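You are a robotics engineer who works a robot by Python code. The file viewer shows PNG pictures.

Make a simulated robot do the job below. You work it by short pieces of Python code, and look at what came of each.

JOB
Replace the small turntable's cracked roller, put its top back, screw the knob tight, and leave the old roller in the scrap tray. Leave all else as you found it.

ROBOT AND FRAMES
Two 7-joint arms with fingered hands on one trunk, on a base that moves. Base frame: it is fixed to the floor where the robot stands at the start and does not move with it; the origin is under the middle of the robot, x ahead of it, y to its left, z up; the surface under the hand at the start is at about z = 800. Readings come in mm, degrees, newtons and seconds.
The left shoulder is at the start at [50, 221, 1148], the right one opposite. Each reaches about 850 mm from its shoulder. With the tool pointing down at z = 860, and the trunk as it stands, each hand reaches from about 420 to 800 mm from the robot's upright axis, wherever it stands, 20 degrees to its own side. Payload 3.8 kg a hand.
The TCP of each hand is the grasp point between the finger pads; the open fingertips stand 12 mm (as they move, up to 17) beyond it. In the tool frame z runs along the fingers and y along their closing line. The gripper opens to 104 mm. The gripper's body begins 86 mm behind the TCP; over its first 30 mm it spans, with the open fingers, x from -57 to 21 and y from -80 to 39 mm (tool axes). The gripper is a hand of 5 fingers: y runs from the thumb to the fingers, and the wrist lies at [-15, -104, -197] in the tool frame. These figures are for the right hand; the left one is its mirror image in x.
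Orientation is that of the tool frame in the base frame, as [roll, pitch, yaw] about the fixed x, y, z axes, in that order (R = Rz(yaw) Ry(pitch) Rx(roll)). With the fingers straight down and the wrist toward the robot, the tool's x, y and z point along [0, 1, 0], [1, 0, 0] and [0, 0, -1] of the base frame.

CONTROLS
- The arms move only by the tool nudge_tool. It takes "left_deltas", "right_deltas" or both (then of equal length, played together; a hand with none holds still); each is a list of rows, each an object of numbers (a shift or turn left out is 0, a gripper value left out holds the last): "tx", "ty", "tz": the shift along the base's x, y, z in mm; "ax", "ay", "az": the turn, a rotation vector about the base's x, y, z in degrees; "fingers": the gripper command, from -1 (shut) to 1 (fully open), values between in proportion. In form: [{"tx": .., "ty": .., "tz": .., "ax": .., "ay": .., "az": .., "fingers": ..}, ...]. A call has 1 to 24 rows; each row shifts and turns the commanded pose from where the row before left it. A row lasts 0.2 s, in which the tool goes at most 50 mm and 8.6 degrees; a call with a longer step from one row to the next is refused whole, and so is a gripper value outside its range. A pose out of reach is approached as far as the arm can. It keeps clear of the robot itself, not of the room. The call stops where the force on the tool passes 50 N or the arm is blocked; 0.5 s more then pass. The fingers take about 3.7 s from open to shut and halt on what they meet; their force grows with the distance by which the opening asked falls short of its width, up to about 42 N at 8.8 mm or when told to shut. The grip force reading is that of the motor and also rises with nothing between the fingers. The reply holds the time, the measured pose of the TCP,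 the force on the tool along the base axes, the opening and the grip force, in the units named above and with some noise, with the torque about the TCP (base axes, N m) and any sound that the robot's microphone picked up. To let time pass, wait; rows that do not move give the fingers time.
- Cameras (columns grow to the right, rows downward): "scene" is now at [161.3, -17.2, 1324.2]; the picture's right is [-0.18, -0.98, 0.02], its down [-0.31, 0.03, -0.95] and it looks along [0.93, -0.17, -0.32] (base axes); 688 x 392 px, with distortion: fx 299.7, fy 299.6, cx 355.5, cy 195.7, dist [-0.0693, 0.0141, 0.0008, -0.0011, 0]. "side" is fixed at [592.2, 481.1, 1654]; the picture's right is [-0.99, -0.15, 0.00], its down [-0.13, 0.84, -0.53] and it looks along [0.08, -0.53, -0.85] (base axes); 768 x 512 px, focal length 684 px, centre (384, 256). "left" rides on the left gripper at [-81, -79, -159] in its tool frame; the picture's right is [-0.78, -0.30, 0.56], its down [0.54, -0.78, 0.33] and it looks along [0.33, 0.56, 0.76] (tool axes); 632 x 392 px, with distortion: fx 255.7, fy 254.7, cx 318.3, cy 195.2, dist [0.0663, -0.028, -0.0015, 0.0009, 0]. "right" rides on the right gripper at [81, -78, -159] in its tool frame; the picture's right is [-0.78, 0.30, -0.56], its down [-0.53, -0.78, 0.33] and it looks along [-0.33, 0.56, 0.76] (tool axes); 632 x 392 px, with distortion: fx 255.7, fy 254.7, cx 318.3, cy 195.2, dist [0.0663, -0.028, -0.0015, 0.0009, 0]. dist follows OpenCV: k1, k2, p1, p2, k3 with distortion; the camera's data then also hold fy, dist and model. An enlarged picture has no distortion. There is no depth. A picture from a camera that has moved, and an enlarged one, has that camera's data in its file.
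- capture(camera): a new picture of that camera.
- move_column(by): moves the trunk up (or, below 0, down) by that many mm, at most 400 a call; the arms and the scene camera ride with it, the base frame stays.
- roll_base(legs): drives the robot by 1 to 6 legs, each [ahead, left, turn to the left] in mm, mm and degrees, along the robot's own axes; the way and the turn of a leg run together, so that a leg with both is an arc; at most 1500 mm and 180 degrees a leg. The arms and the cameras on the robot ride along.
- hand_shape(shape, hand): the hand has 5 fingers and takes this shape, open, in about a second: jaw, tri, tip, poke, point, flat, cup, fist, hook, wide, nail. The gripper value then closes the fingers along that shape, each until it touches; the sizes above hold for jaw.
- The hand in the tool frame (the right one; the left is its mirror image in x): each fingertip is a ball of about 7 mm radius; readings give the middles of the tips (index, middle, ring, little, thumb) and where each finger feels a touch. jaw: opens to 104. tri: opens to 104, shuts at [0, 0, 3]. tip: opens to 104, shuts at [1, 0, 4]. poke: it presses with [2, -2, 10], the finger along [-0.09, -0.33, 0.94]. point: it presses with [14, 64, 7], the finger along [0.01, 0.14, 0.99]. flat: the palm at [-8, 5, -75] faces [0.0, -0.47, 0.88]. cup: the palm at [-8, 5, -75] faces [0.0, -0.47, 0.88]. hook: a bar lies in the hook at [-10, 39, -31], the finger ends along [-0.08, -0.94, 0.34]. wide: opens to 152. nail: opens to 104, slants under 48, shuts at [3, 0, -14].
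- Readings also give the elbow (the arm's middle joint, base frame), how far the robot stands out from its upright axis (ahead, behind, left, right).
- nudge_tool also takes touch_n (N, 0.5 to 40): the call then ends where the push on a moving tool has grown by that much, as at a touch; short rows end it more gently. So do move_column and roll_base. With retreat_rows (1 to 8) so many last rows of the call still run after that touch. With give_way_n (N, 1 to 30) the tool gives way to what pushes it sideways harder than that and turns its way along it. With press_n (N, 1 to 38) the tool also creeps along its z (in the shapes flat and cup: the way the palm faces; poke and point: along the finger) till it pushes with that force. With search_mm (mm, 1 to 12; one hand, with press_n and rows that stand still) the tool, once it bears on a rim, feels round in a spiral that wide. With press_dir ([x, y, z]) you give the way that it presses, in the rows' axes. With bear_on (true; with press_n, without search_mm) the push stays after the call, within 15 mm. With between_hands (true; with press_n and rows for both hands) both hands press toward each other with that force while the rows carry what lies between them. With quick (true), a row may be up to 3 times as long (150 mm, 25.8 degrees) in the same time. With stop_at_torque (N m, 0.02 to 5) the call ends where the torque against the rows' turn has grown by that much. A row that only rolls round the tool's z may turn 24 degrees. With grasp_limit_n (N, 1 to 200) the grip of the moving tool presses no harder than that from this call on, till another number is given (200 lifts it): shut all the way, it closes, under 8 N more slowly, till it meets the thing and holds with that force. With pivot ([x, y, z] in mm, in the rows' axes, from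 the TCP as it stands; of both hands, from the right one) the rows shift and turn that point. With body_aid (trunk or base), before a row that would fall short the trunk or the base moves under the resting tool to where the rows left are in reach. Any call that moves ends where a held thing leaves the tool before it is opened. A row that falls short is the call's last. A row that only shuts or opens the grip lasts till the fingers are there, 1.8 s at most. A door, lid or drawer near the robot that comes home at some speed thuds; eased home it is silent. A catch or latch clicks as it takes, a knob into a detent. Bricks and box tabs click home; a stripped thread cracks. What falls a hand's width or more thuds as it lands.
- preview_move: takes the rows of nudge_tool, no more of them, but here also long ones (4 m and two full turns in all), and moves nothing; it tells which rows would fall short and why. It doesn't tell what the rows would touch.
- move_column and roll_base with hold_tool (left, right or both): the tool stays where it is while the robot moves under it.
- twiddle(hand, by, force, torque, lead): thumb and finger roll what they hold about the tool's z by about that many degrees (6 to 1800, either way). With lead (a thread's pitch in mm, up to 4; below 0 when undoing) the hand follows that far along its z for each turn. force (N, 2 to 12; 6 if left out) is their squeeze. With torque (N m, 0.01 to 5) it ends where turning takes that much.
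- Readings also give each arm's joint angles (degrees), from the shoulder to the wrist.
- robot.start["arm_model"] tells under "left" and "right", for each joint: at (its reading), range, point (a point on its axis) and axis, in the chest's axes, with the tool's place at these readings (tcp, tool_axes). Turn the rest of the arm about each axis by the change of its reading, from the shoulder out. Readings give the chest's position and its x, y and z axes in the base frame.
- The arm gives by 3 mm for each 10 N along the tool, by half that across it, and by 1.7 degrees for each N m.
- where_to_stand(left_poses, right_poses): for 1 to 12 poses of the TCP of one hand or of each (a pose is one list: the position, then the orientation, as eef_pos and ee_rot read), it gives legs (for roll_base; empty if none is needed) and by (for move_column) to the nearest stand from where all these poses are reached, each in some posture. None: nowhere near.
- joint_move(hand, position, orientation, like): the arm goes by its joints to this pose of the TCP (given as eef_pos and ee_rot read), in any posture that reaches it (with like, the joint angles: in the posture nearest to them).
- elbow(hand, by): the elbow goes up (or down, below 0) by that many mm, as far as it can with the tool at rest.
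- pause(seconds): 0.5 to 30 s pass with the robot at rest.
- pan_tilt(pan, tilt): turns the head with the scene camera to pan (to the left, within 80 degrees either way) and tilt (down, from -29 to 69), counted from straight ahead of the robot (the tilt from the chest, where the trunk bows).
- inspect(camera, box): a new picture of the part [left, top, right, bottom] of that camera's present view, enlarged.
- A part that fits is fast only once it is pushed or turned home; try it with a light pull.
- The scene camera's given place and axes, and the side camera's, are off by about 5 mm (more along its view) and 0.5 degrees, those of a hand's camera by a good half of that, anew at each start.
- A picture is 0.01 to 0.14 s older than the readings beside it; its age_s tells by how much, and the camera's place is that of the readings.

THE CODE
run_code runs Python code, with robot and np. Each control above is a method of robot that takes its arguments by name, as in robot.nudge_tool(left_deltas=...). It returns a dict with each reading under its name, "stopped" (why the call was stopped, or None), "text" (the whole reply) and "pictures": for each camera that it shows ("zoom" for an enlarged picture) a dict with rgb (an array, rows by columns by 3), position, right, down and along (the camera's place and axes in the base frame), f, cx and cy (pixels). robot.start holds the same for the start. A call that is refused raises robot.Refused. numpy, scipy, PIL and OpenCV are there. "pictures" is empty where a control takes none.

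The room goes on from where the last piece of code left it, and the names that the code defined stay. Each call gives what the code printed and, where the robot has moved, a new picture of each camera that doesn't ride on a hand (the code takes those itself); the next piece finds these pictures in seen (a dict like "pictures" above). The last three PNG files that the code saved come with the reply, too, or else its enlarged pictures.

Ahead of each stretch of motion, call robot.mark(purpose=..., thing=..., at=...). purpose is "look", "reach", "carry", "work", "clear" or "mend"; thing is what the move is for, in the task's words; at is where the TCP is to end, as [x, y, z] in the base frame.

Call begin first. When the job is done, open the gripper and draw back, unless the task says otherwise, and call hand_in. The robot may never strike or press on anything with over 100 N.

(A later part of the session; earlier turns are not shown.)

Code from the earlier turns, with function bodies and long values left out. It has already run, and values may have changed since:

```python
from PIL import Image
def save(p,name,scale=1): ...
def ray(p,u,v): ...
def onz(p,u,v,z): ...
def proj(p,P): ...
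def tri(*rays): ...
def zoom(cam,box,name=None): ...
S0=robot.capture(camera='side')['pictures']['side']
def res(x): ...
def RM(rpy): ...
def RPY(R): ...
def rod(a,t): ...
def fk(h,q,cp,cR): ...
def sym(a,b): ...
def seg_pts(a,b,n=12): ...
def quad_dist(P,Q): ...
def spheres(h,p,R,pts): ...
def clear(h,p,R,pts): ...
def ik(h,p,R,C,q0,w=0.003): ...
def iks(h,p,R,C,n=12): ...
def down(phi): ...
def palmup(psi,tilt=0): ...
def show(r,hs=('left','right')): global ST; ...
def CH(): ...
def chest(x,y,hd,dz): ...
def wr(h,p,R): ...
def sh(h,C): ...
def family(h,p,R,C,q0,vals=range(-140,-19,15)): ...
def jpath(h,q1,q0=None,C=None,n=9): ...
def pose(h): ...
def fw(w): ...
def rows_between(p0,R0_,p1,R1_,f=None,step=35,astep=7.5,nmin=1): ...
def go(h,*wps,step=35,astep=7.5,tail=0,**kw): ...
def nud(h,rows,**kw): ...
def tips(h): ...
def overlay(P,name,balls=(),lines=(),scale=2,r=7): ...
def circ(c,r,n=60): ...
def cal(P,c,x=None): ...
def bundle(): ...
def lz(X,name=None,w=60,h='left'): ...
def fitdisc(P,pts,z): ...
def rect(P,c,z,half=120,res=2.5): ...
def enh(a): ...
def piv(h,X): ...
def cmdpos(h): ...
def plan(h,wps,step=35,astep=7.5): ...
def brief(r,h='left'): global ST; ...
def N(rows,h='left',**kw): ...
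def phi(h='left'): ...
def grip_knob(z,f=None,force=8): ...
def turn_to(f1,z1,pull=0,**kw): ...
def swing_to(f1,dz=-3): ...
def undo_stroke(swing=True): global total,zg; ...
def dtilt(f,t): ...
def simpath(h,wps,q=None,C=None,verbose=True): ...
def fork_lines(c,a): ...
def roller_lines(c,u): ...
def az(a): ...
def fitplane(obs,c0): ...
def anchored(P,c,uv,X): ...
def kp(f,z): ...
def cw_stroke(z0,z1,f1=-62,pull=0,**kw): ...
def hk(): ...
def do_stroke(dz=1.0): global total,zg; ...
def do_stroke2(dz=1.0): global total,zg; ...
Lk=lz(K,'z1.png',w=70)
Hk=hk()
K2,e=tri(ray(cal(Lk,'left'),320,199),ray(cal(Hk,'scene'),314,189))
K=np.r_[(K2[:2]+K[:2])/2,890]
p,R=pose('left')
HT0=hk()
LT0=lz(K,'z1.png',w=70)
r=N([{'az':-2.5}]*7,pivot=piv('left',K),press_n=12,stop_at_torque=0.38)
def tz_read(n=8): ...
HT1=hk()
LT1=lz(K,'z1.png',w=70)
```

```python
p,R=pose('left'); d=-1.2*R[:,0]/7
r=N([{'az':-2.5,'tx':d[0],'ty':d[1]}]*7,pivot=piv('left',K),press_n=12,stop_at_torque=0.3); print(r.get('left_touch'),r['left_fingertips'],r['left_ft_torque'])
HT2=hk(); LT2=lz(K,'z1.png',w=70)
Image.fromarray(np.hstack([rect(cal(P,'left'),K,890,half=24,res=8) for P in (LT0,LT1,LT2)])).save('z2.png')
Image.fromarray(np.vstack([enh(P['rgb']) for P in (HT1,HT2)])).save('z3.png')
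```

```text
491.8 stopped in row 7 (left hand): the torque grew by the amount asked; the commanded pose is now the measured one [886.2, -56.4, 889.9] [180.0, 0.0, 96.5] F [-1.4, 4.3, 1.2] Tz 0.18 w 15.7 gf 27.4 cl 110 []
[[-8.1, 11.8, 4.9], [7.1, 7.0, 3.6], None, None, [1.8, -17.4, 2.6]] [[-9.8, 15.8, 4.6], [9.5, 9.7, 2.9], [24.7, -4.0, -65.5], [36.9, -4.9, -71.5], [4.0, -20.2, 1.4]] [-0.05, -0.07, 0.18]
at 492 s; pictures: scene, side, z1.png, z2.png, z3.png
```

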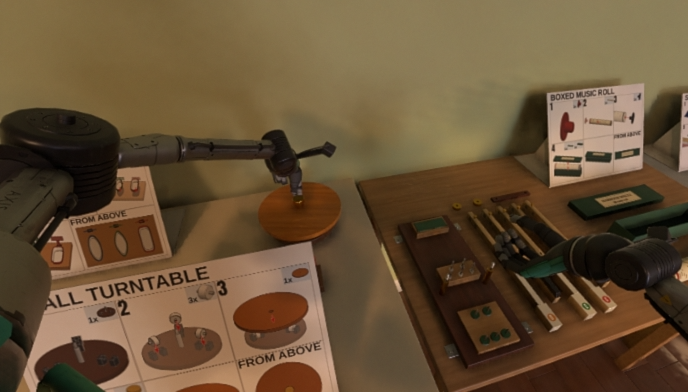

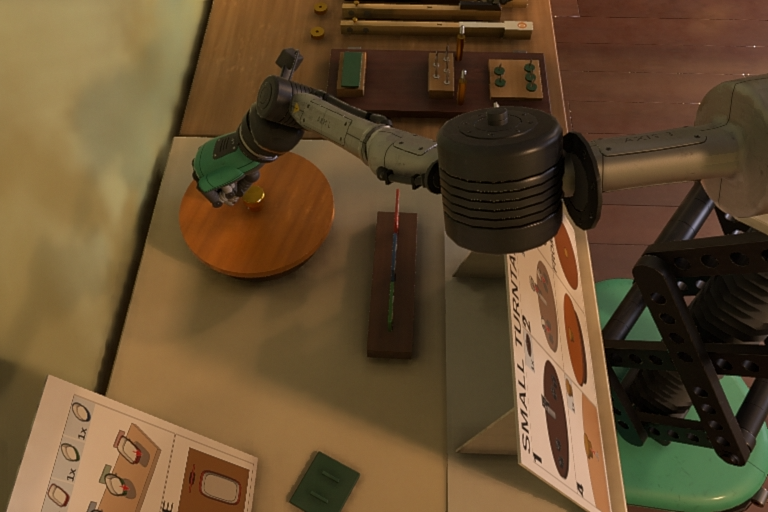

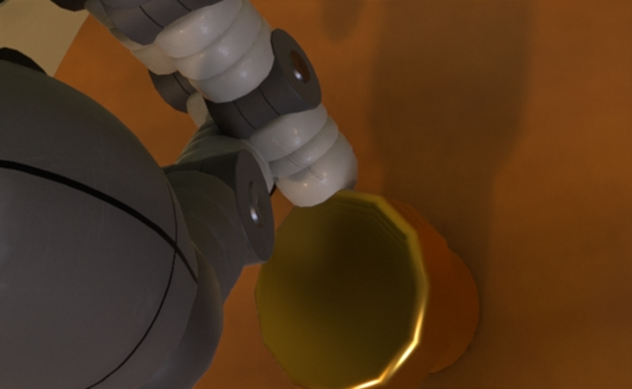

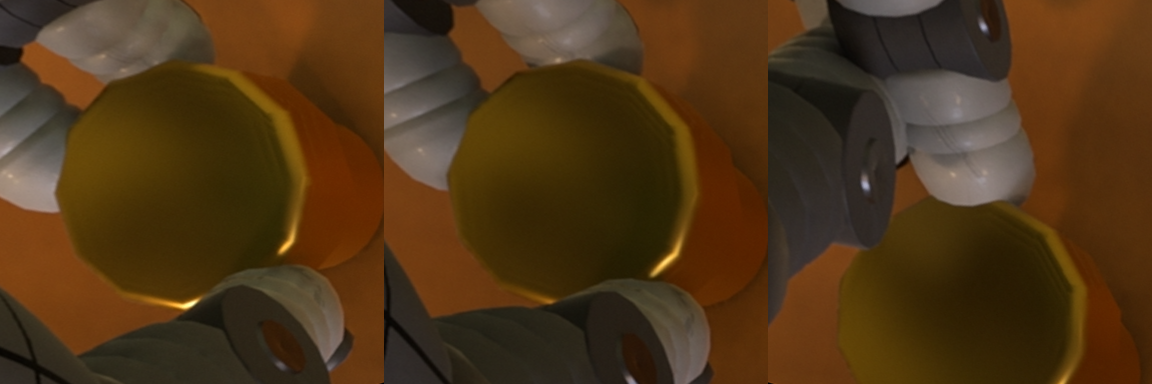

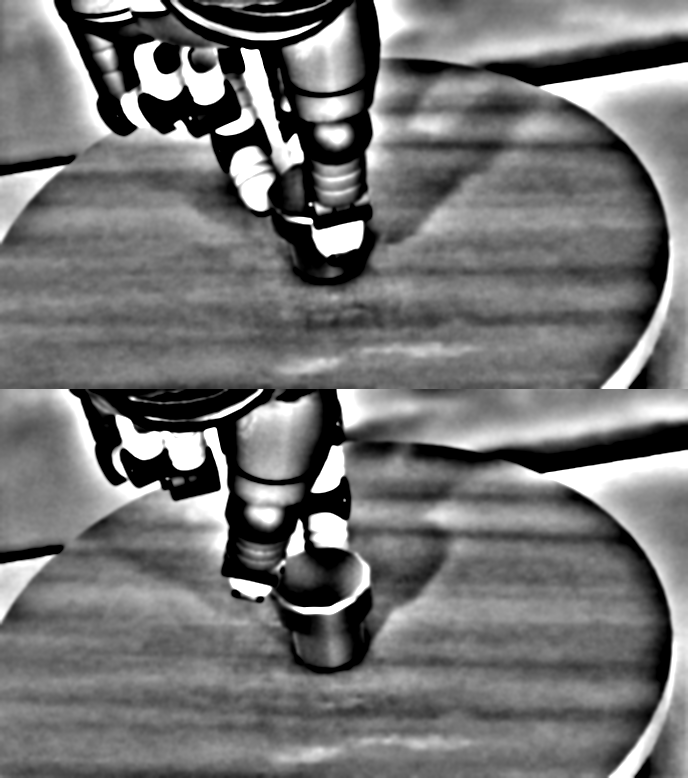

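```python
robot.mark(purpose='mend',thing='knob',at=[865,-60,889])
r=N([{'tz':6,'tx':1.5},{'tz':10},{'tz':8,'fingers':fw(44)}]); print(r['text'][-300:])
K=np.array([865,-60.5,890.])
r=go('left',([K[0],K[1],914],down(25),fw(44)),step=3)
Lk=lz(K,'z1.png',w=70); Hk=hk(); save(Hk,'z2.png'); Sk=zoom('side',[160,140,350,290],'z3.png')
```

```text
493.4 None [888.2, -56.6, 911.9] [-179.8, -0.1, 95.9] F [0.2, 0.2, -0.3] Tz 0.02 w 34.3 gf 0.1 cl 117 []
el left (down, up): [-326.0, 130.0]
robot x, y, heading: [139.5, -124.5, -29.5]
stands out: [667.0, 338.0, 503.0, 478.0]
chest position: [130.6, -116.9, 1253.6]
chest axes: [[0.8705, -0.4899, -0.0469], [0.4904, 0.8715, -0.0001], [0.0409, -0.0229, 0.9989]]
head pan, tilt: [22.1, 38.1]
stops so far: 3
t 495.5 stopped: None
left pos [865.4, -60.5, 912.4] rot [179.9, 0.3, 114.9] F [-0.5, 0.0, 0.3] T [0.02, 0.01, -0.02] w 43.5 gf 0.1
   q [93.2, 49.4, -116.0, 74.3, 56.6, -63.1, 96.1] elbow [556.4, 128.8, 1243.8] clear [120. 282. 163.]
   left joints allow a turn about the tool's z of : [50.0, -50.0]
   stops so far : 3
at 496 s; pictures: scene, side, z1.png, z2.png, z3.png
```

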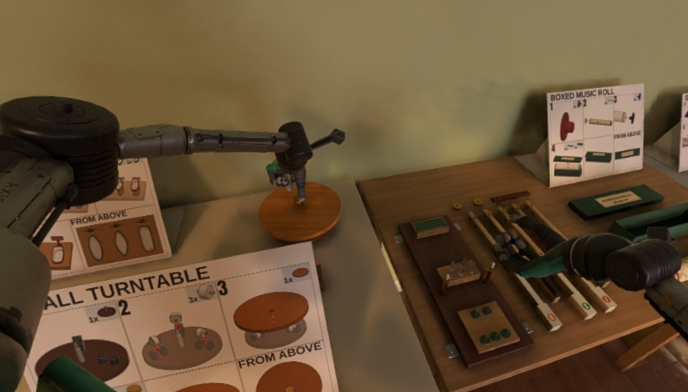

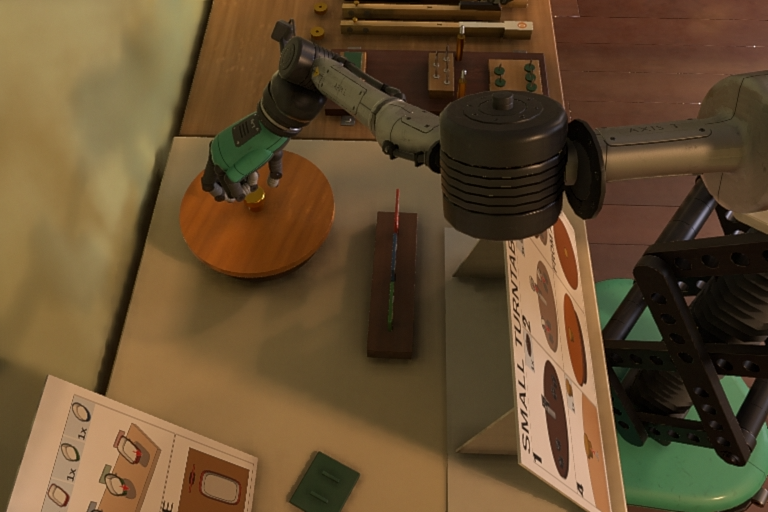

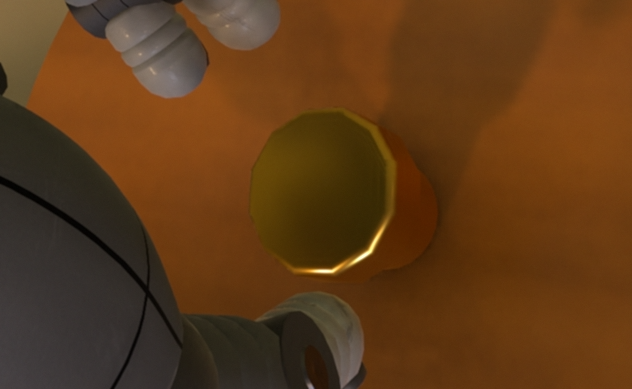

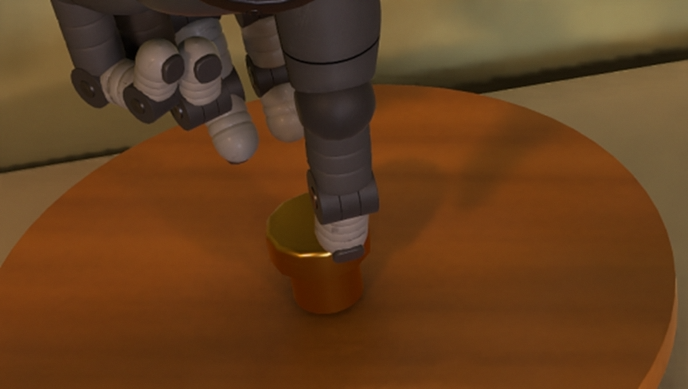

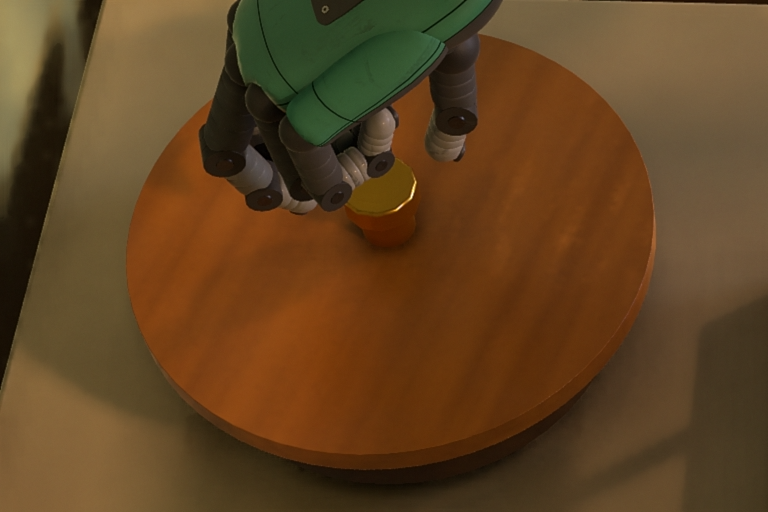

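```python
K,e=tri(ray(cal(Lk,'left'),322.5,191),ray(cal(Hk,'scene'),317,224),ray(cal(Sk,'side'),379,186)); print(K,e)
OFF=np.array([-1.2,-1.5,0])
N(plan('left',[(kp(12,889.6),down(12),fw(38),5)]))
p,R=pose('left'); o=(K-p)@R; print(o)
if abs(o[0]-OFF[0])>1.3:
    d=R[:,0]*(o[0]-OFF[0]); N([{'tx':d[0],'ty':d[1]}]); p,R=pose('left'); print((K-p)@R)
r=N([{'fingers':-1},{},{},{}],grasp_limit_n=16); print(r.get('left_touch'))
t=r.get('left_touch')
if t and t[0] and t[1] and t[4]:
    robot.mark(purpose='mend',thing='turntable',at=[890,-57,889])
    r=N([{'tx':3.2,'ty':0.45}]*8+[{'tx':-1.5}],touch_n=14); print(r.get('left_touch'))
K=pose('left')[0]+pose('left')[1]@OFF; K[2]=890
LT3=lz(K,'z1.png',w=70); HT3=hk(); save(HT3,'z2.png')
```

```text
[865.6 -61.4 889.8] [1.0343551079138311, 0.3422822908560797, 0.8458717420302474]
496.9 None [866.4, -60.9, 889.4] [-180.0, -0.1, 102.1] F [0.7, -0.5, 0.2] Tz -0.02 w 38.6 gf 0.0 cl 111 []
[-0.3 -0.9 -0.4]
498.9 None [867.8, -59.0, 889.8] [-179.9, -0.2, 102.3] F [0.57, 0.38, 0.41] Tz 0.02 w 22.3 gf 11.6 cl 111 []
[[-7.4, 12.2, 3.9], [5.9, 10.7, 4.1], None, None, [-0.5, -18.2, 2.6]]
501.1 None [886.8, -59.5, 892.1] [-179.6, -0.1, 102.1] F [-8.7, -2.3, 3.7] Tz -0.03 w 21.0 gf 15.7 cl 108 []
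[[-5.8, 9.8, 3.7], [7.4, 6.2, 2.8], None, None, [0.0, -20.8, 3.0]]
at 501 s; pictures: scene, side, z1.png, z2.png
```

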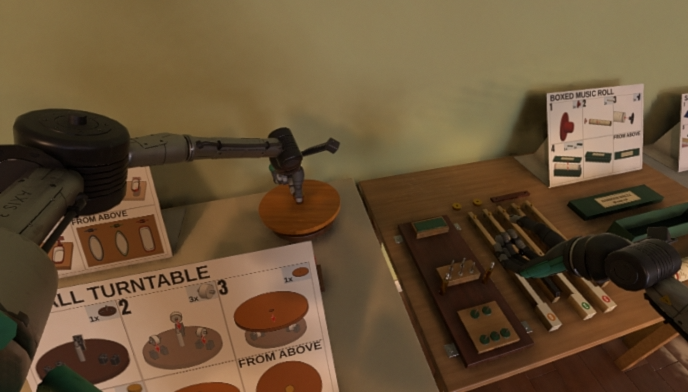

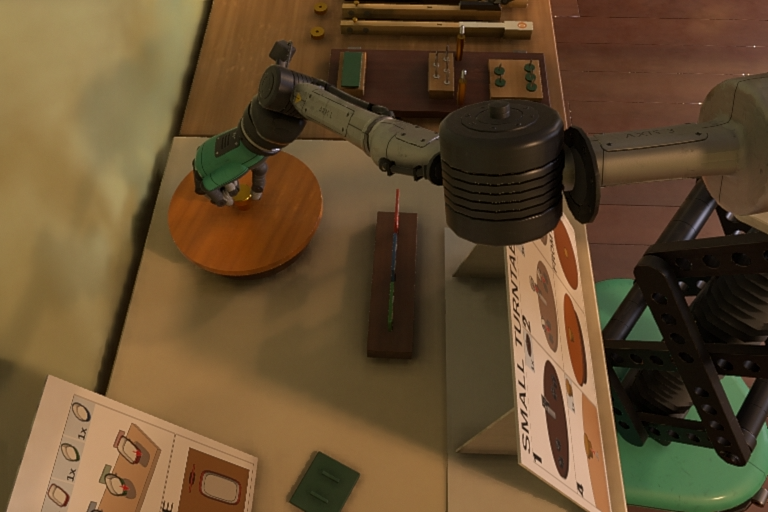

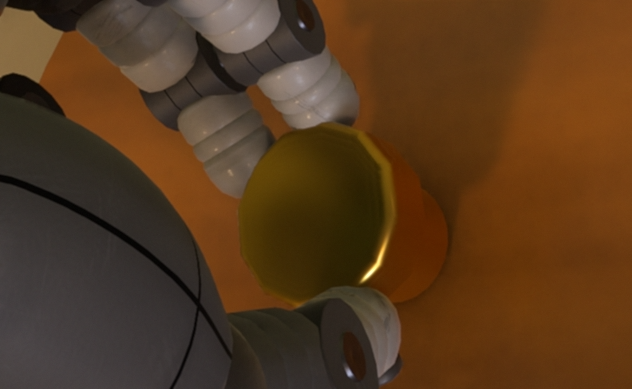

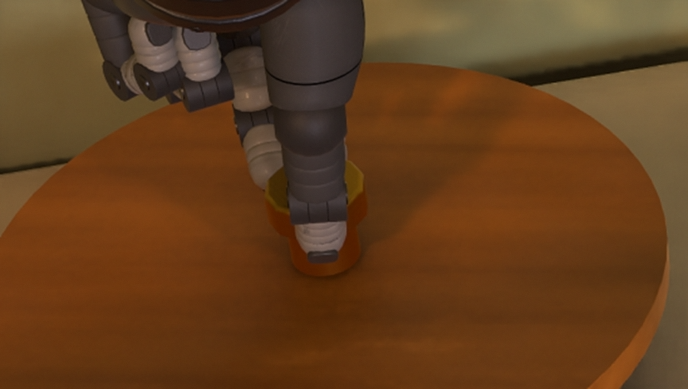

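```python
robot.mark(purpose='work',thing='knob',at=[883,-59,889])
K=onz(cal(LT3,'left'),317,214,890.3); print(K,cmdpos('left'))
OFF=np.array([-1.8,-2,0]); c=cmdpos('left'); d=kp(12,c[2])-c; print(d)
r=N([{'tx':d[0]/2,'ty':d[1]/2}]*2); print(r.get('left_touch'))
r=N([{'fingers':-1},{},{},{},{}],grasp_limit_n=23,press_n=13); print(r.get('left_touch'),r['left_fingertips'])
LT4=lz(K,None,w=70); HT4=hk()
r=N([{'az':-2.5}]*5,pivot=piv('left',K),press_n=13); print(r.get('left_touch'),r['left_fingertips'],r['left_ft_torque'])
LT5=lz(K,'z1.png',w=70); HT5=hk()
Image.fromarray(np.hstack([rect(cal(P,'left'),c_,890,half=24,res=8) for P,c_ in ((Lk,[865.6,-61.4]),(LT4,K),(LT5,K))])).save('z2.png')
```

```text
[882.7 -60.3 890.3] [890.3 -56.  890.1]
[-6.  -2.1  0. ]
501.9 None [883.1, -58.8, 890.1] [-179.9, -0.2, 102.2] F [-3.4, 0.9, 2.3] Tz -0.06 w 20.2 gf 15.5 cl 108 []
[[-5.4, 10.0, 3.5], [6.7, 8.3, 3.6], None, None, [-0.3, -19.8, 3.4]]
503.1 None [883.0, -58.0, 890.3] [179.8, 0.0, 102.3] F [-4.54, 2.42, 9.32] Tz -0.02 w 17.3 gf 22.8 cl 107 []
[[-7.3, 10.3, 3.3], [6.6, 8.0, 4.2], None, None, [0.6, -18.7, 2.6]] [[-9.2, 14.1, 3.3], [9.3, 12.0, 4.2], [25.1, -4.8, -64.6], [37.7, -4.9, -69.5], [0.8, -24.2, 3.0]]
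504.7 None [883.4, -57.0, 889.2] [179.9, 0.0, 90.1] F [-5.4, 4.7, 13.0] Tz 0.19 w 17.3 gf 23.1 cl 107 []
[[-7.4, 9.7, 4.5], [6.7, 7.1, 4.3], None, None, [-4.2, -19.7, 2.4]] [[-8.9, 15.1, 4.1], [10.7, 10.5, 3.5], [25.1, -4.8, -64.6], [37.7, -4.9, -69.5], [-5.0, -24.2, 3.0]] [-0.03, 0.1, 0.19]
at 505 s; pictures: scene, side, z1.png, z2.png
```

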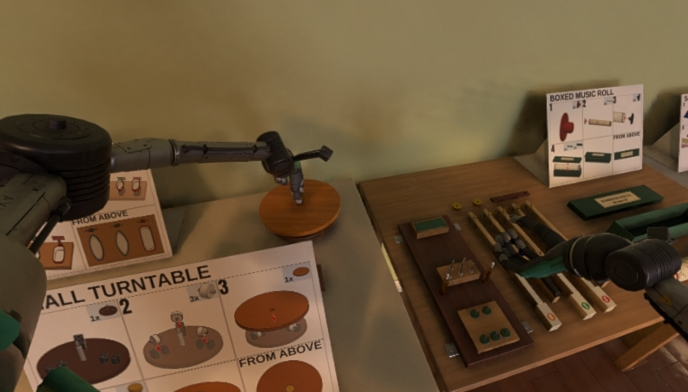

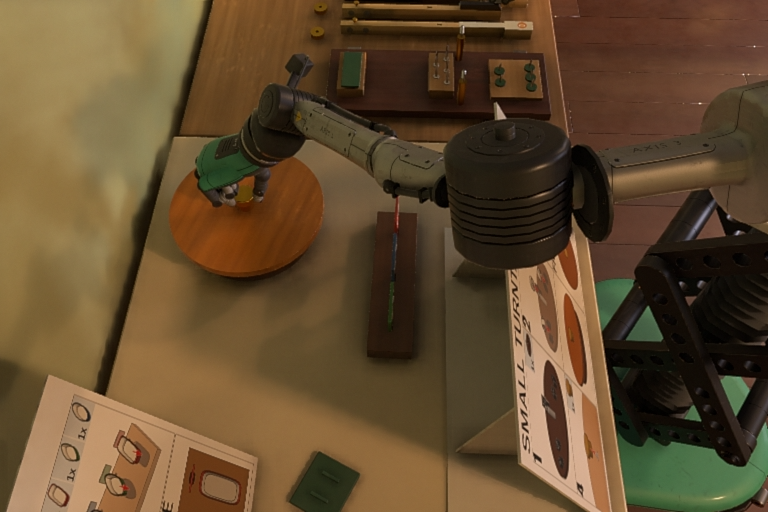

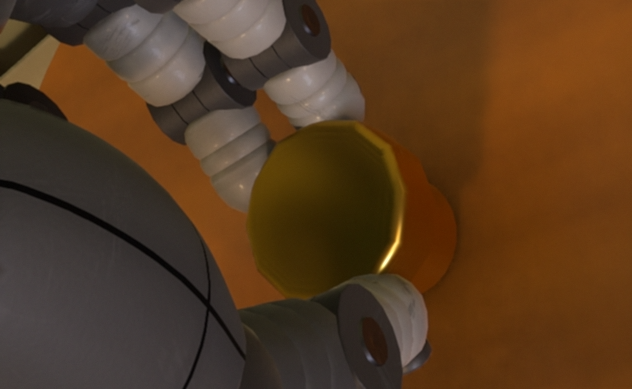

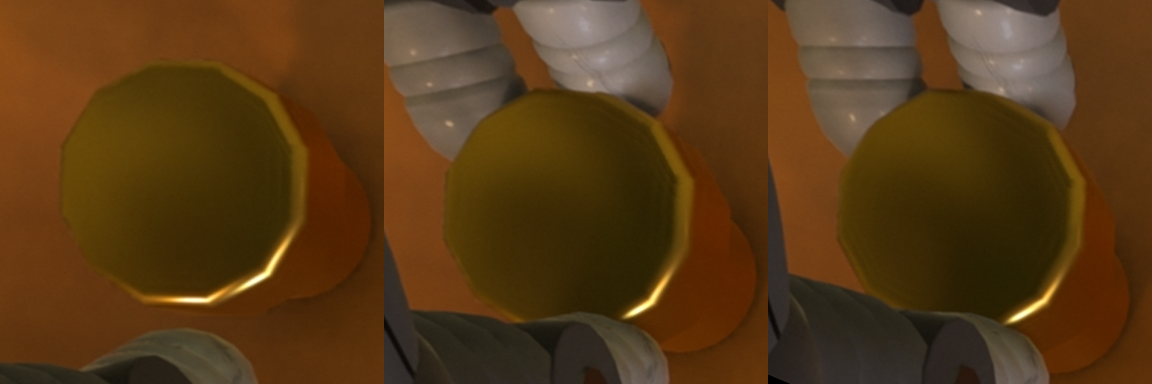

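```python
K=onz(cal(LT5,'left'),326,211,890.); print(K)
r=N([{'az':-2,'tx':-0.4}]*4,pivot=piv('left',K),press_n=13); print(r.get('left_touch'),r['left_fingertips'],r['left_ft_torque'])
LT6=lz(K,'z1.png',w=70); HT6=hk()
Image.fromarray(np.hstack([rect(cal(P,'left'),K,890,half=24,res=8) for P in (LT4,LT5,LT6)])).save('z2.png')
Image.fromarray(np.vstack([enh(P['rgb']) for P in (HT4,HT6)])).save('z3.png')
```

```text
[879.8 -60.9 890. ]
506.2 None [883.6, -59.5, 888.8] [179.9, -0.2, 82.5] F [-5.1, 4.6, 11.9] Tz 0.36 w 17.7 gf 22.8 cl 106 []
[[-8.2, 10.9, 4.7], [8.0, 8.7, 4.0], None, None, [-3.7, -19.4, 3.5]] [[-9.5, 14.9, 4.3], [9.2, 10.3, 3.2], [25.1, -4.8, -64.6], [37.7, -4.9, -69.5], [-5.1, -23.9, 1.4]] [0.02, 0.07, 0.36]
at 506 s; pictures: scene, side, z1.png, z2.png, z3.png
```

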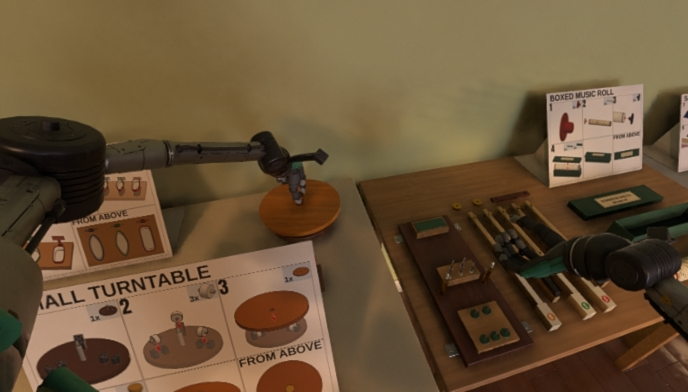

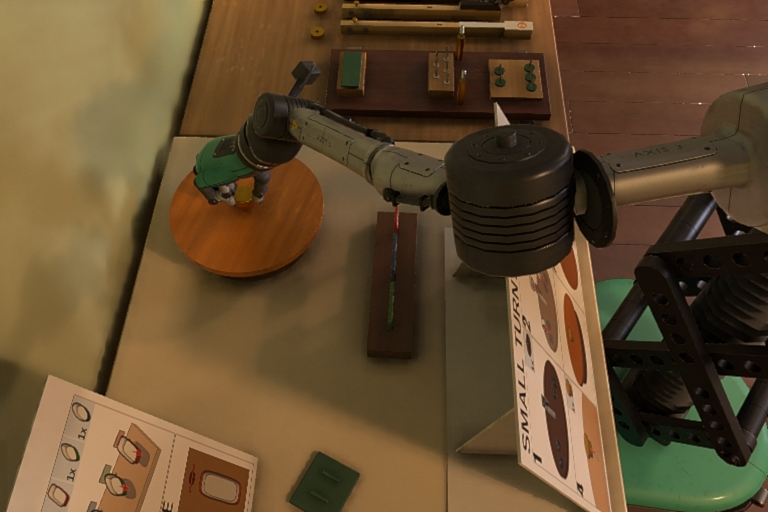

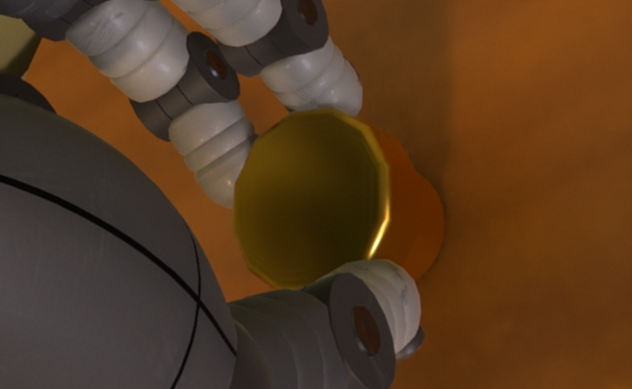

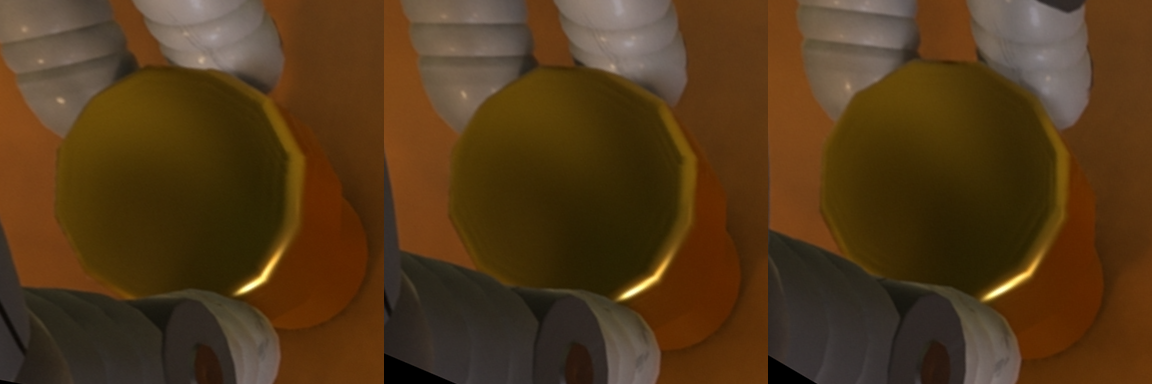

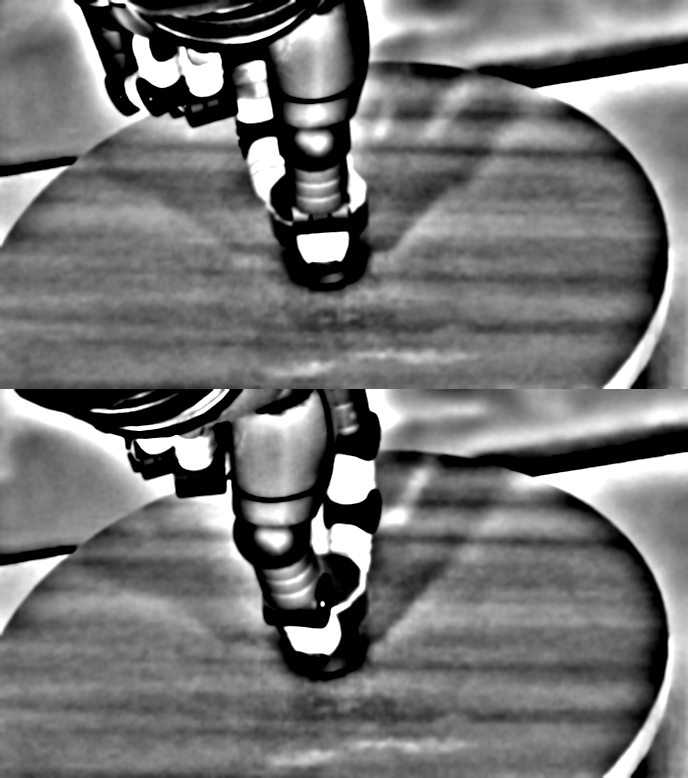

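```python
robot.mark(purpose='clear',thing='knob',at=[665,235,1070])
c=cmdpos('left'); print(c)
r=N([{'fingers':fw(50),'tx':-1,'tz':1},{'tx':-0.7,'tz':2},{'tz':2},{'fingers':fw(50)}])
c=cmdpos('left')
wps=[(c+[0,0,40],down(-5),1.0,14),([820,20,1000],down(18),None,30),([665,235,1070],dtilt(68,-8),None,30)]
simpath('left',wps)
pv=robot.preview_move(left_deltas=plan('left',wps)); print(pv['text'])
```

```text
[883.9 -59.5 882.1]
507.6 None [883.1, -61.6, 886.8] [-179.8, -0.1, 81.5] F [-0.7, 0.0, 0.6] Tz 0.01 w 50.0 gf 0.0 cl 105 []
[882.2 -59.5 927.1] q [  92.8   56.5 -112.5   74.5   61.8  -44.4   61.1] elb [ 546.2  165.3 1241.7] min [113. 283. 181.] end [120. 285. 192.] err 0.0
[ 820.   20. 1000.] q [ 102.8   74.2 -110.8   98.9   53.6  -69.8   82. ] elb [ 500.6  242.8 1261.1] min [125. 227. 191.] end [137. 227. 201.] err 0.0
[ 665.  235. 1070.] q [ 111.3  111.8  -99.3  118.8   58.6 -106.1   97.9] elb [ 346.1  339.4 1222.1] min [125. 193. 190.] end [125. 238. 238.] err 0.0
every row is in reach
left fingertips at the last pose, as now bent (base frame): [[685.0, 261.0, 1061.0], [669.0, 268.0, 1061.0], [642.0, 245.0, 1128.0], [631.0, 250.0, 1135.0], [652.0, 203.0, 1071.0]]
at 508 s; pictures: scene, side
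```

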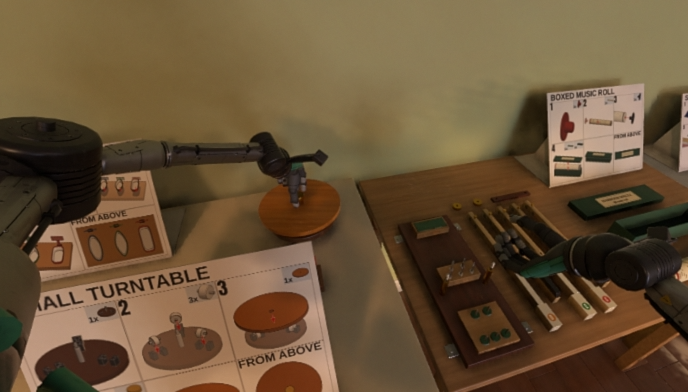

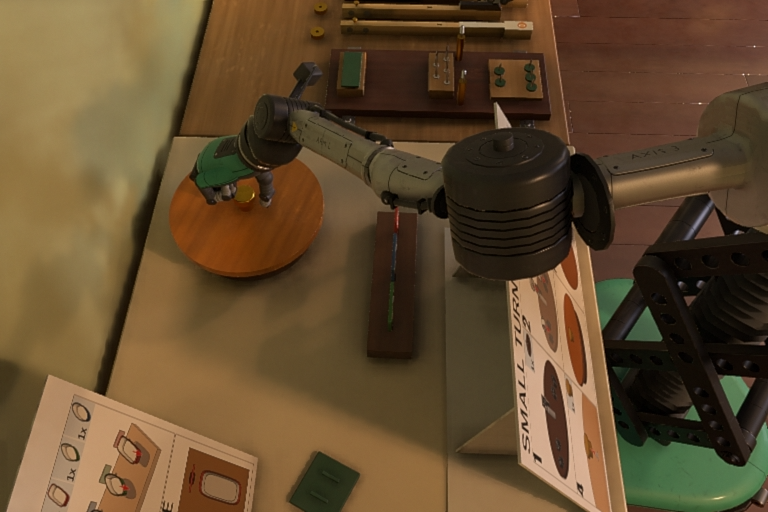

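```python
wps[-1]=([660,240,1070],dtilt(64,-4),None,30)
rows=plan('left',wps); n=len(rows)
r=robot.nudge_tool(left_deltas=rows,right_deltas=[{'tz':70/n,'tx':-30/n,'fingers':1.0} for _ in range(n)]); show(r)
Lf=robot.capture(camera='left')['pictures']['left']
a=lz([583,413,815],None,w=70); save(a,'z1.png')
Hf=lz([881,-60,850],'z2.png',w=60,h='scene')
Sf=robot.capture(camera='side')['pictures']['side']
Image.fromarray(np.hstack([S0['rgb'],Sf['rgb']])).save('z3.png')
```

```text
t 511.7 stopped: None
left pos [658.8, 240.8, 1070.0] rot [-176.2, -0.1, 154.1] F [0.2, -0.3, 0.4] T [0.01, -0.01, -0.05] w 96.8 gf 0.1
   q [111.1, 114.1, -100.0, 122.7, 53.8, -105.2, 95.0] elbow [334.9, 341.1, 1219.9] clear [120. 244. 239.]
right pos [578.6, -482.6, 1049.7] rot [-94.9, 0.0, -76.3] F [-0.5, -0.5, 0.2] T [0.01, 0.01, 0.01] w 102.4 gf 0.1
   q [37.9, 47.8, -39.3, 113.0, -121.6, 57.6, 2.1] elbow [77.2, -574.5, 1093.6] clear [321. 794. 399.]
   left joints allow a turn about the tool's z of : [190.0, -30.0]
   right joints allow a turn about the tool's z of : [260.0, -40.0]
   stops so far : 3
at 513 s; pictures: scene, side, z1.png, z2.png, z3.png
```

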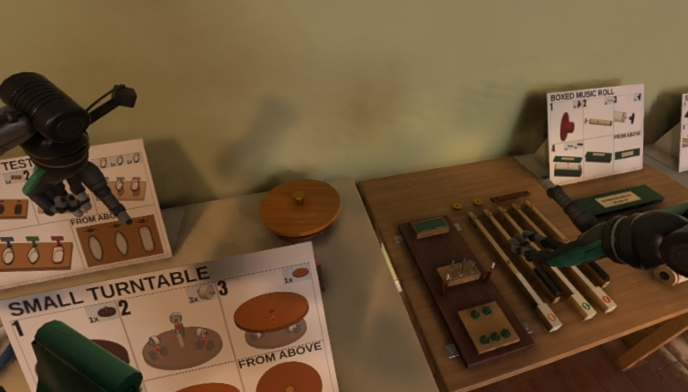

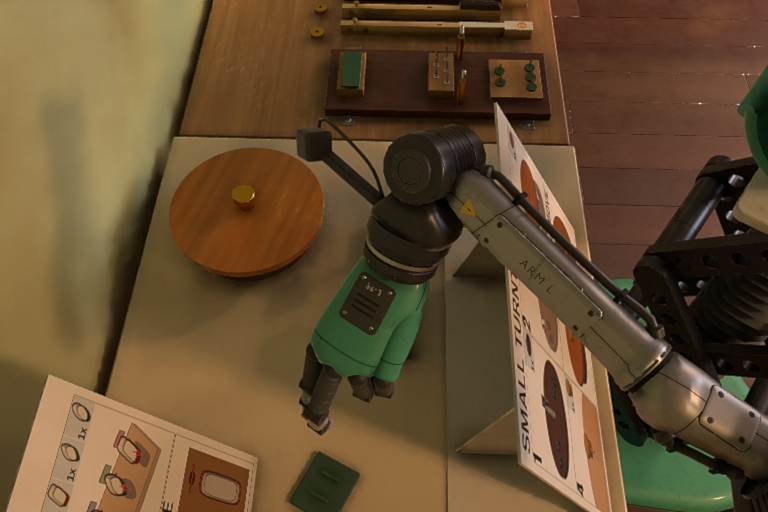

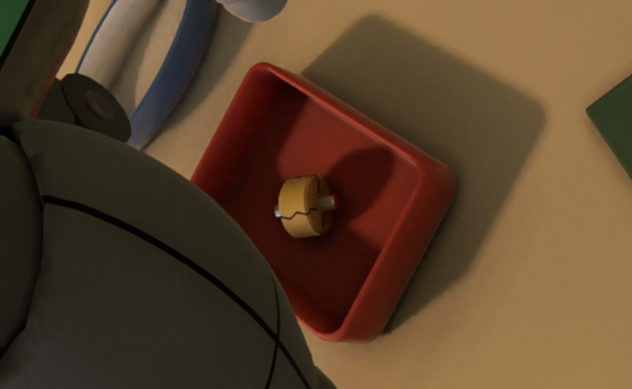

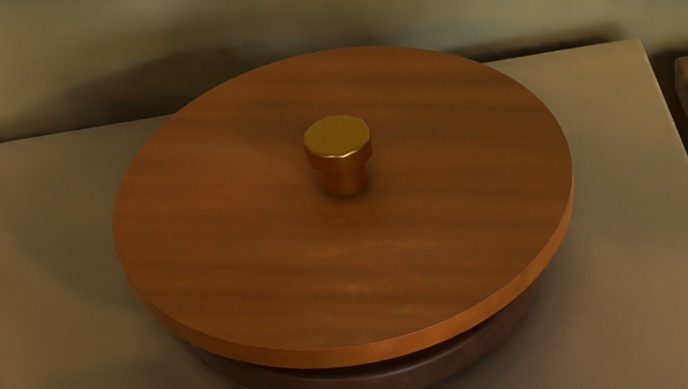

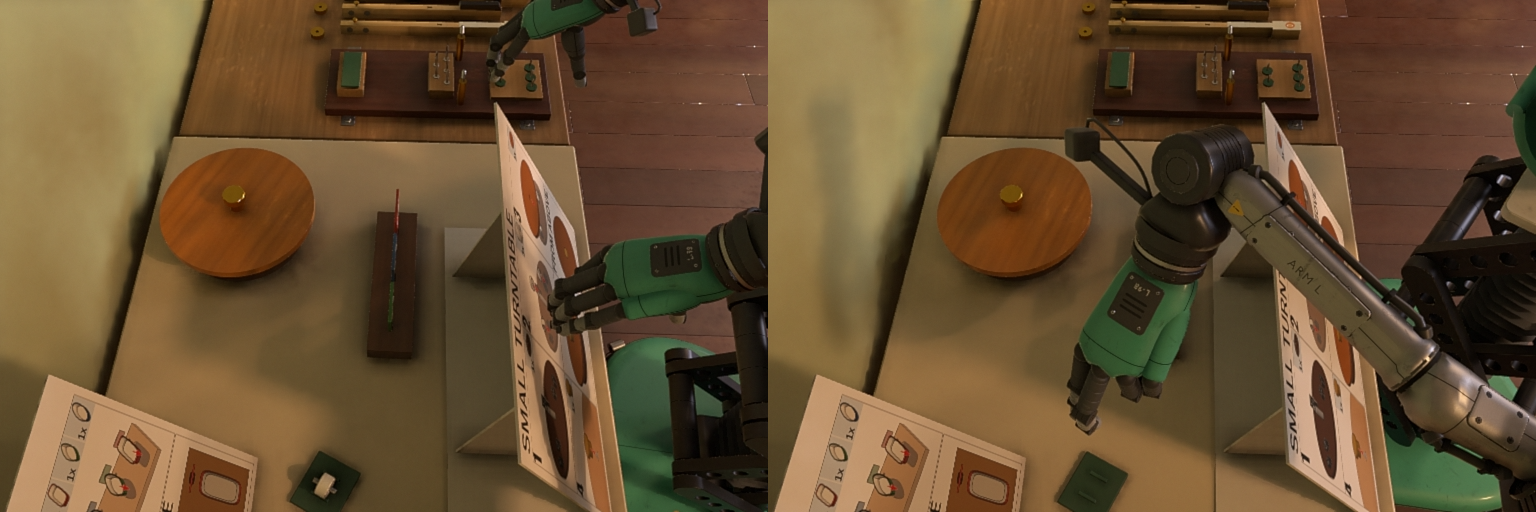

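Request:
hand_in()

```text
Handed in.
```

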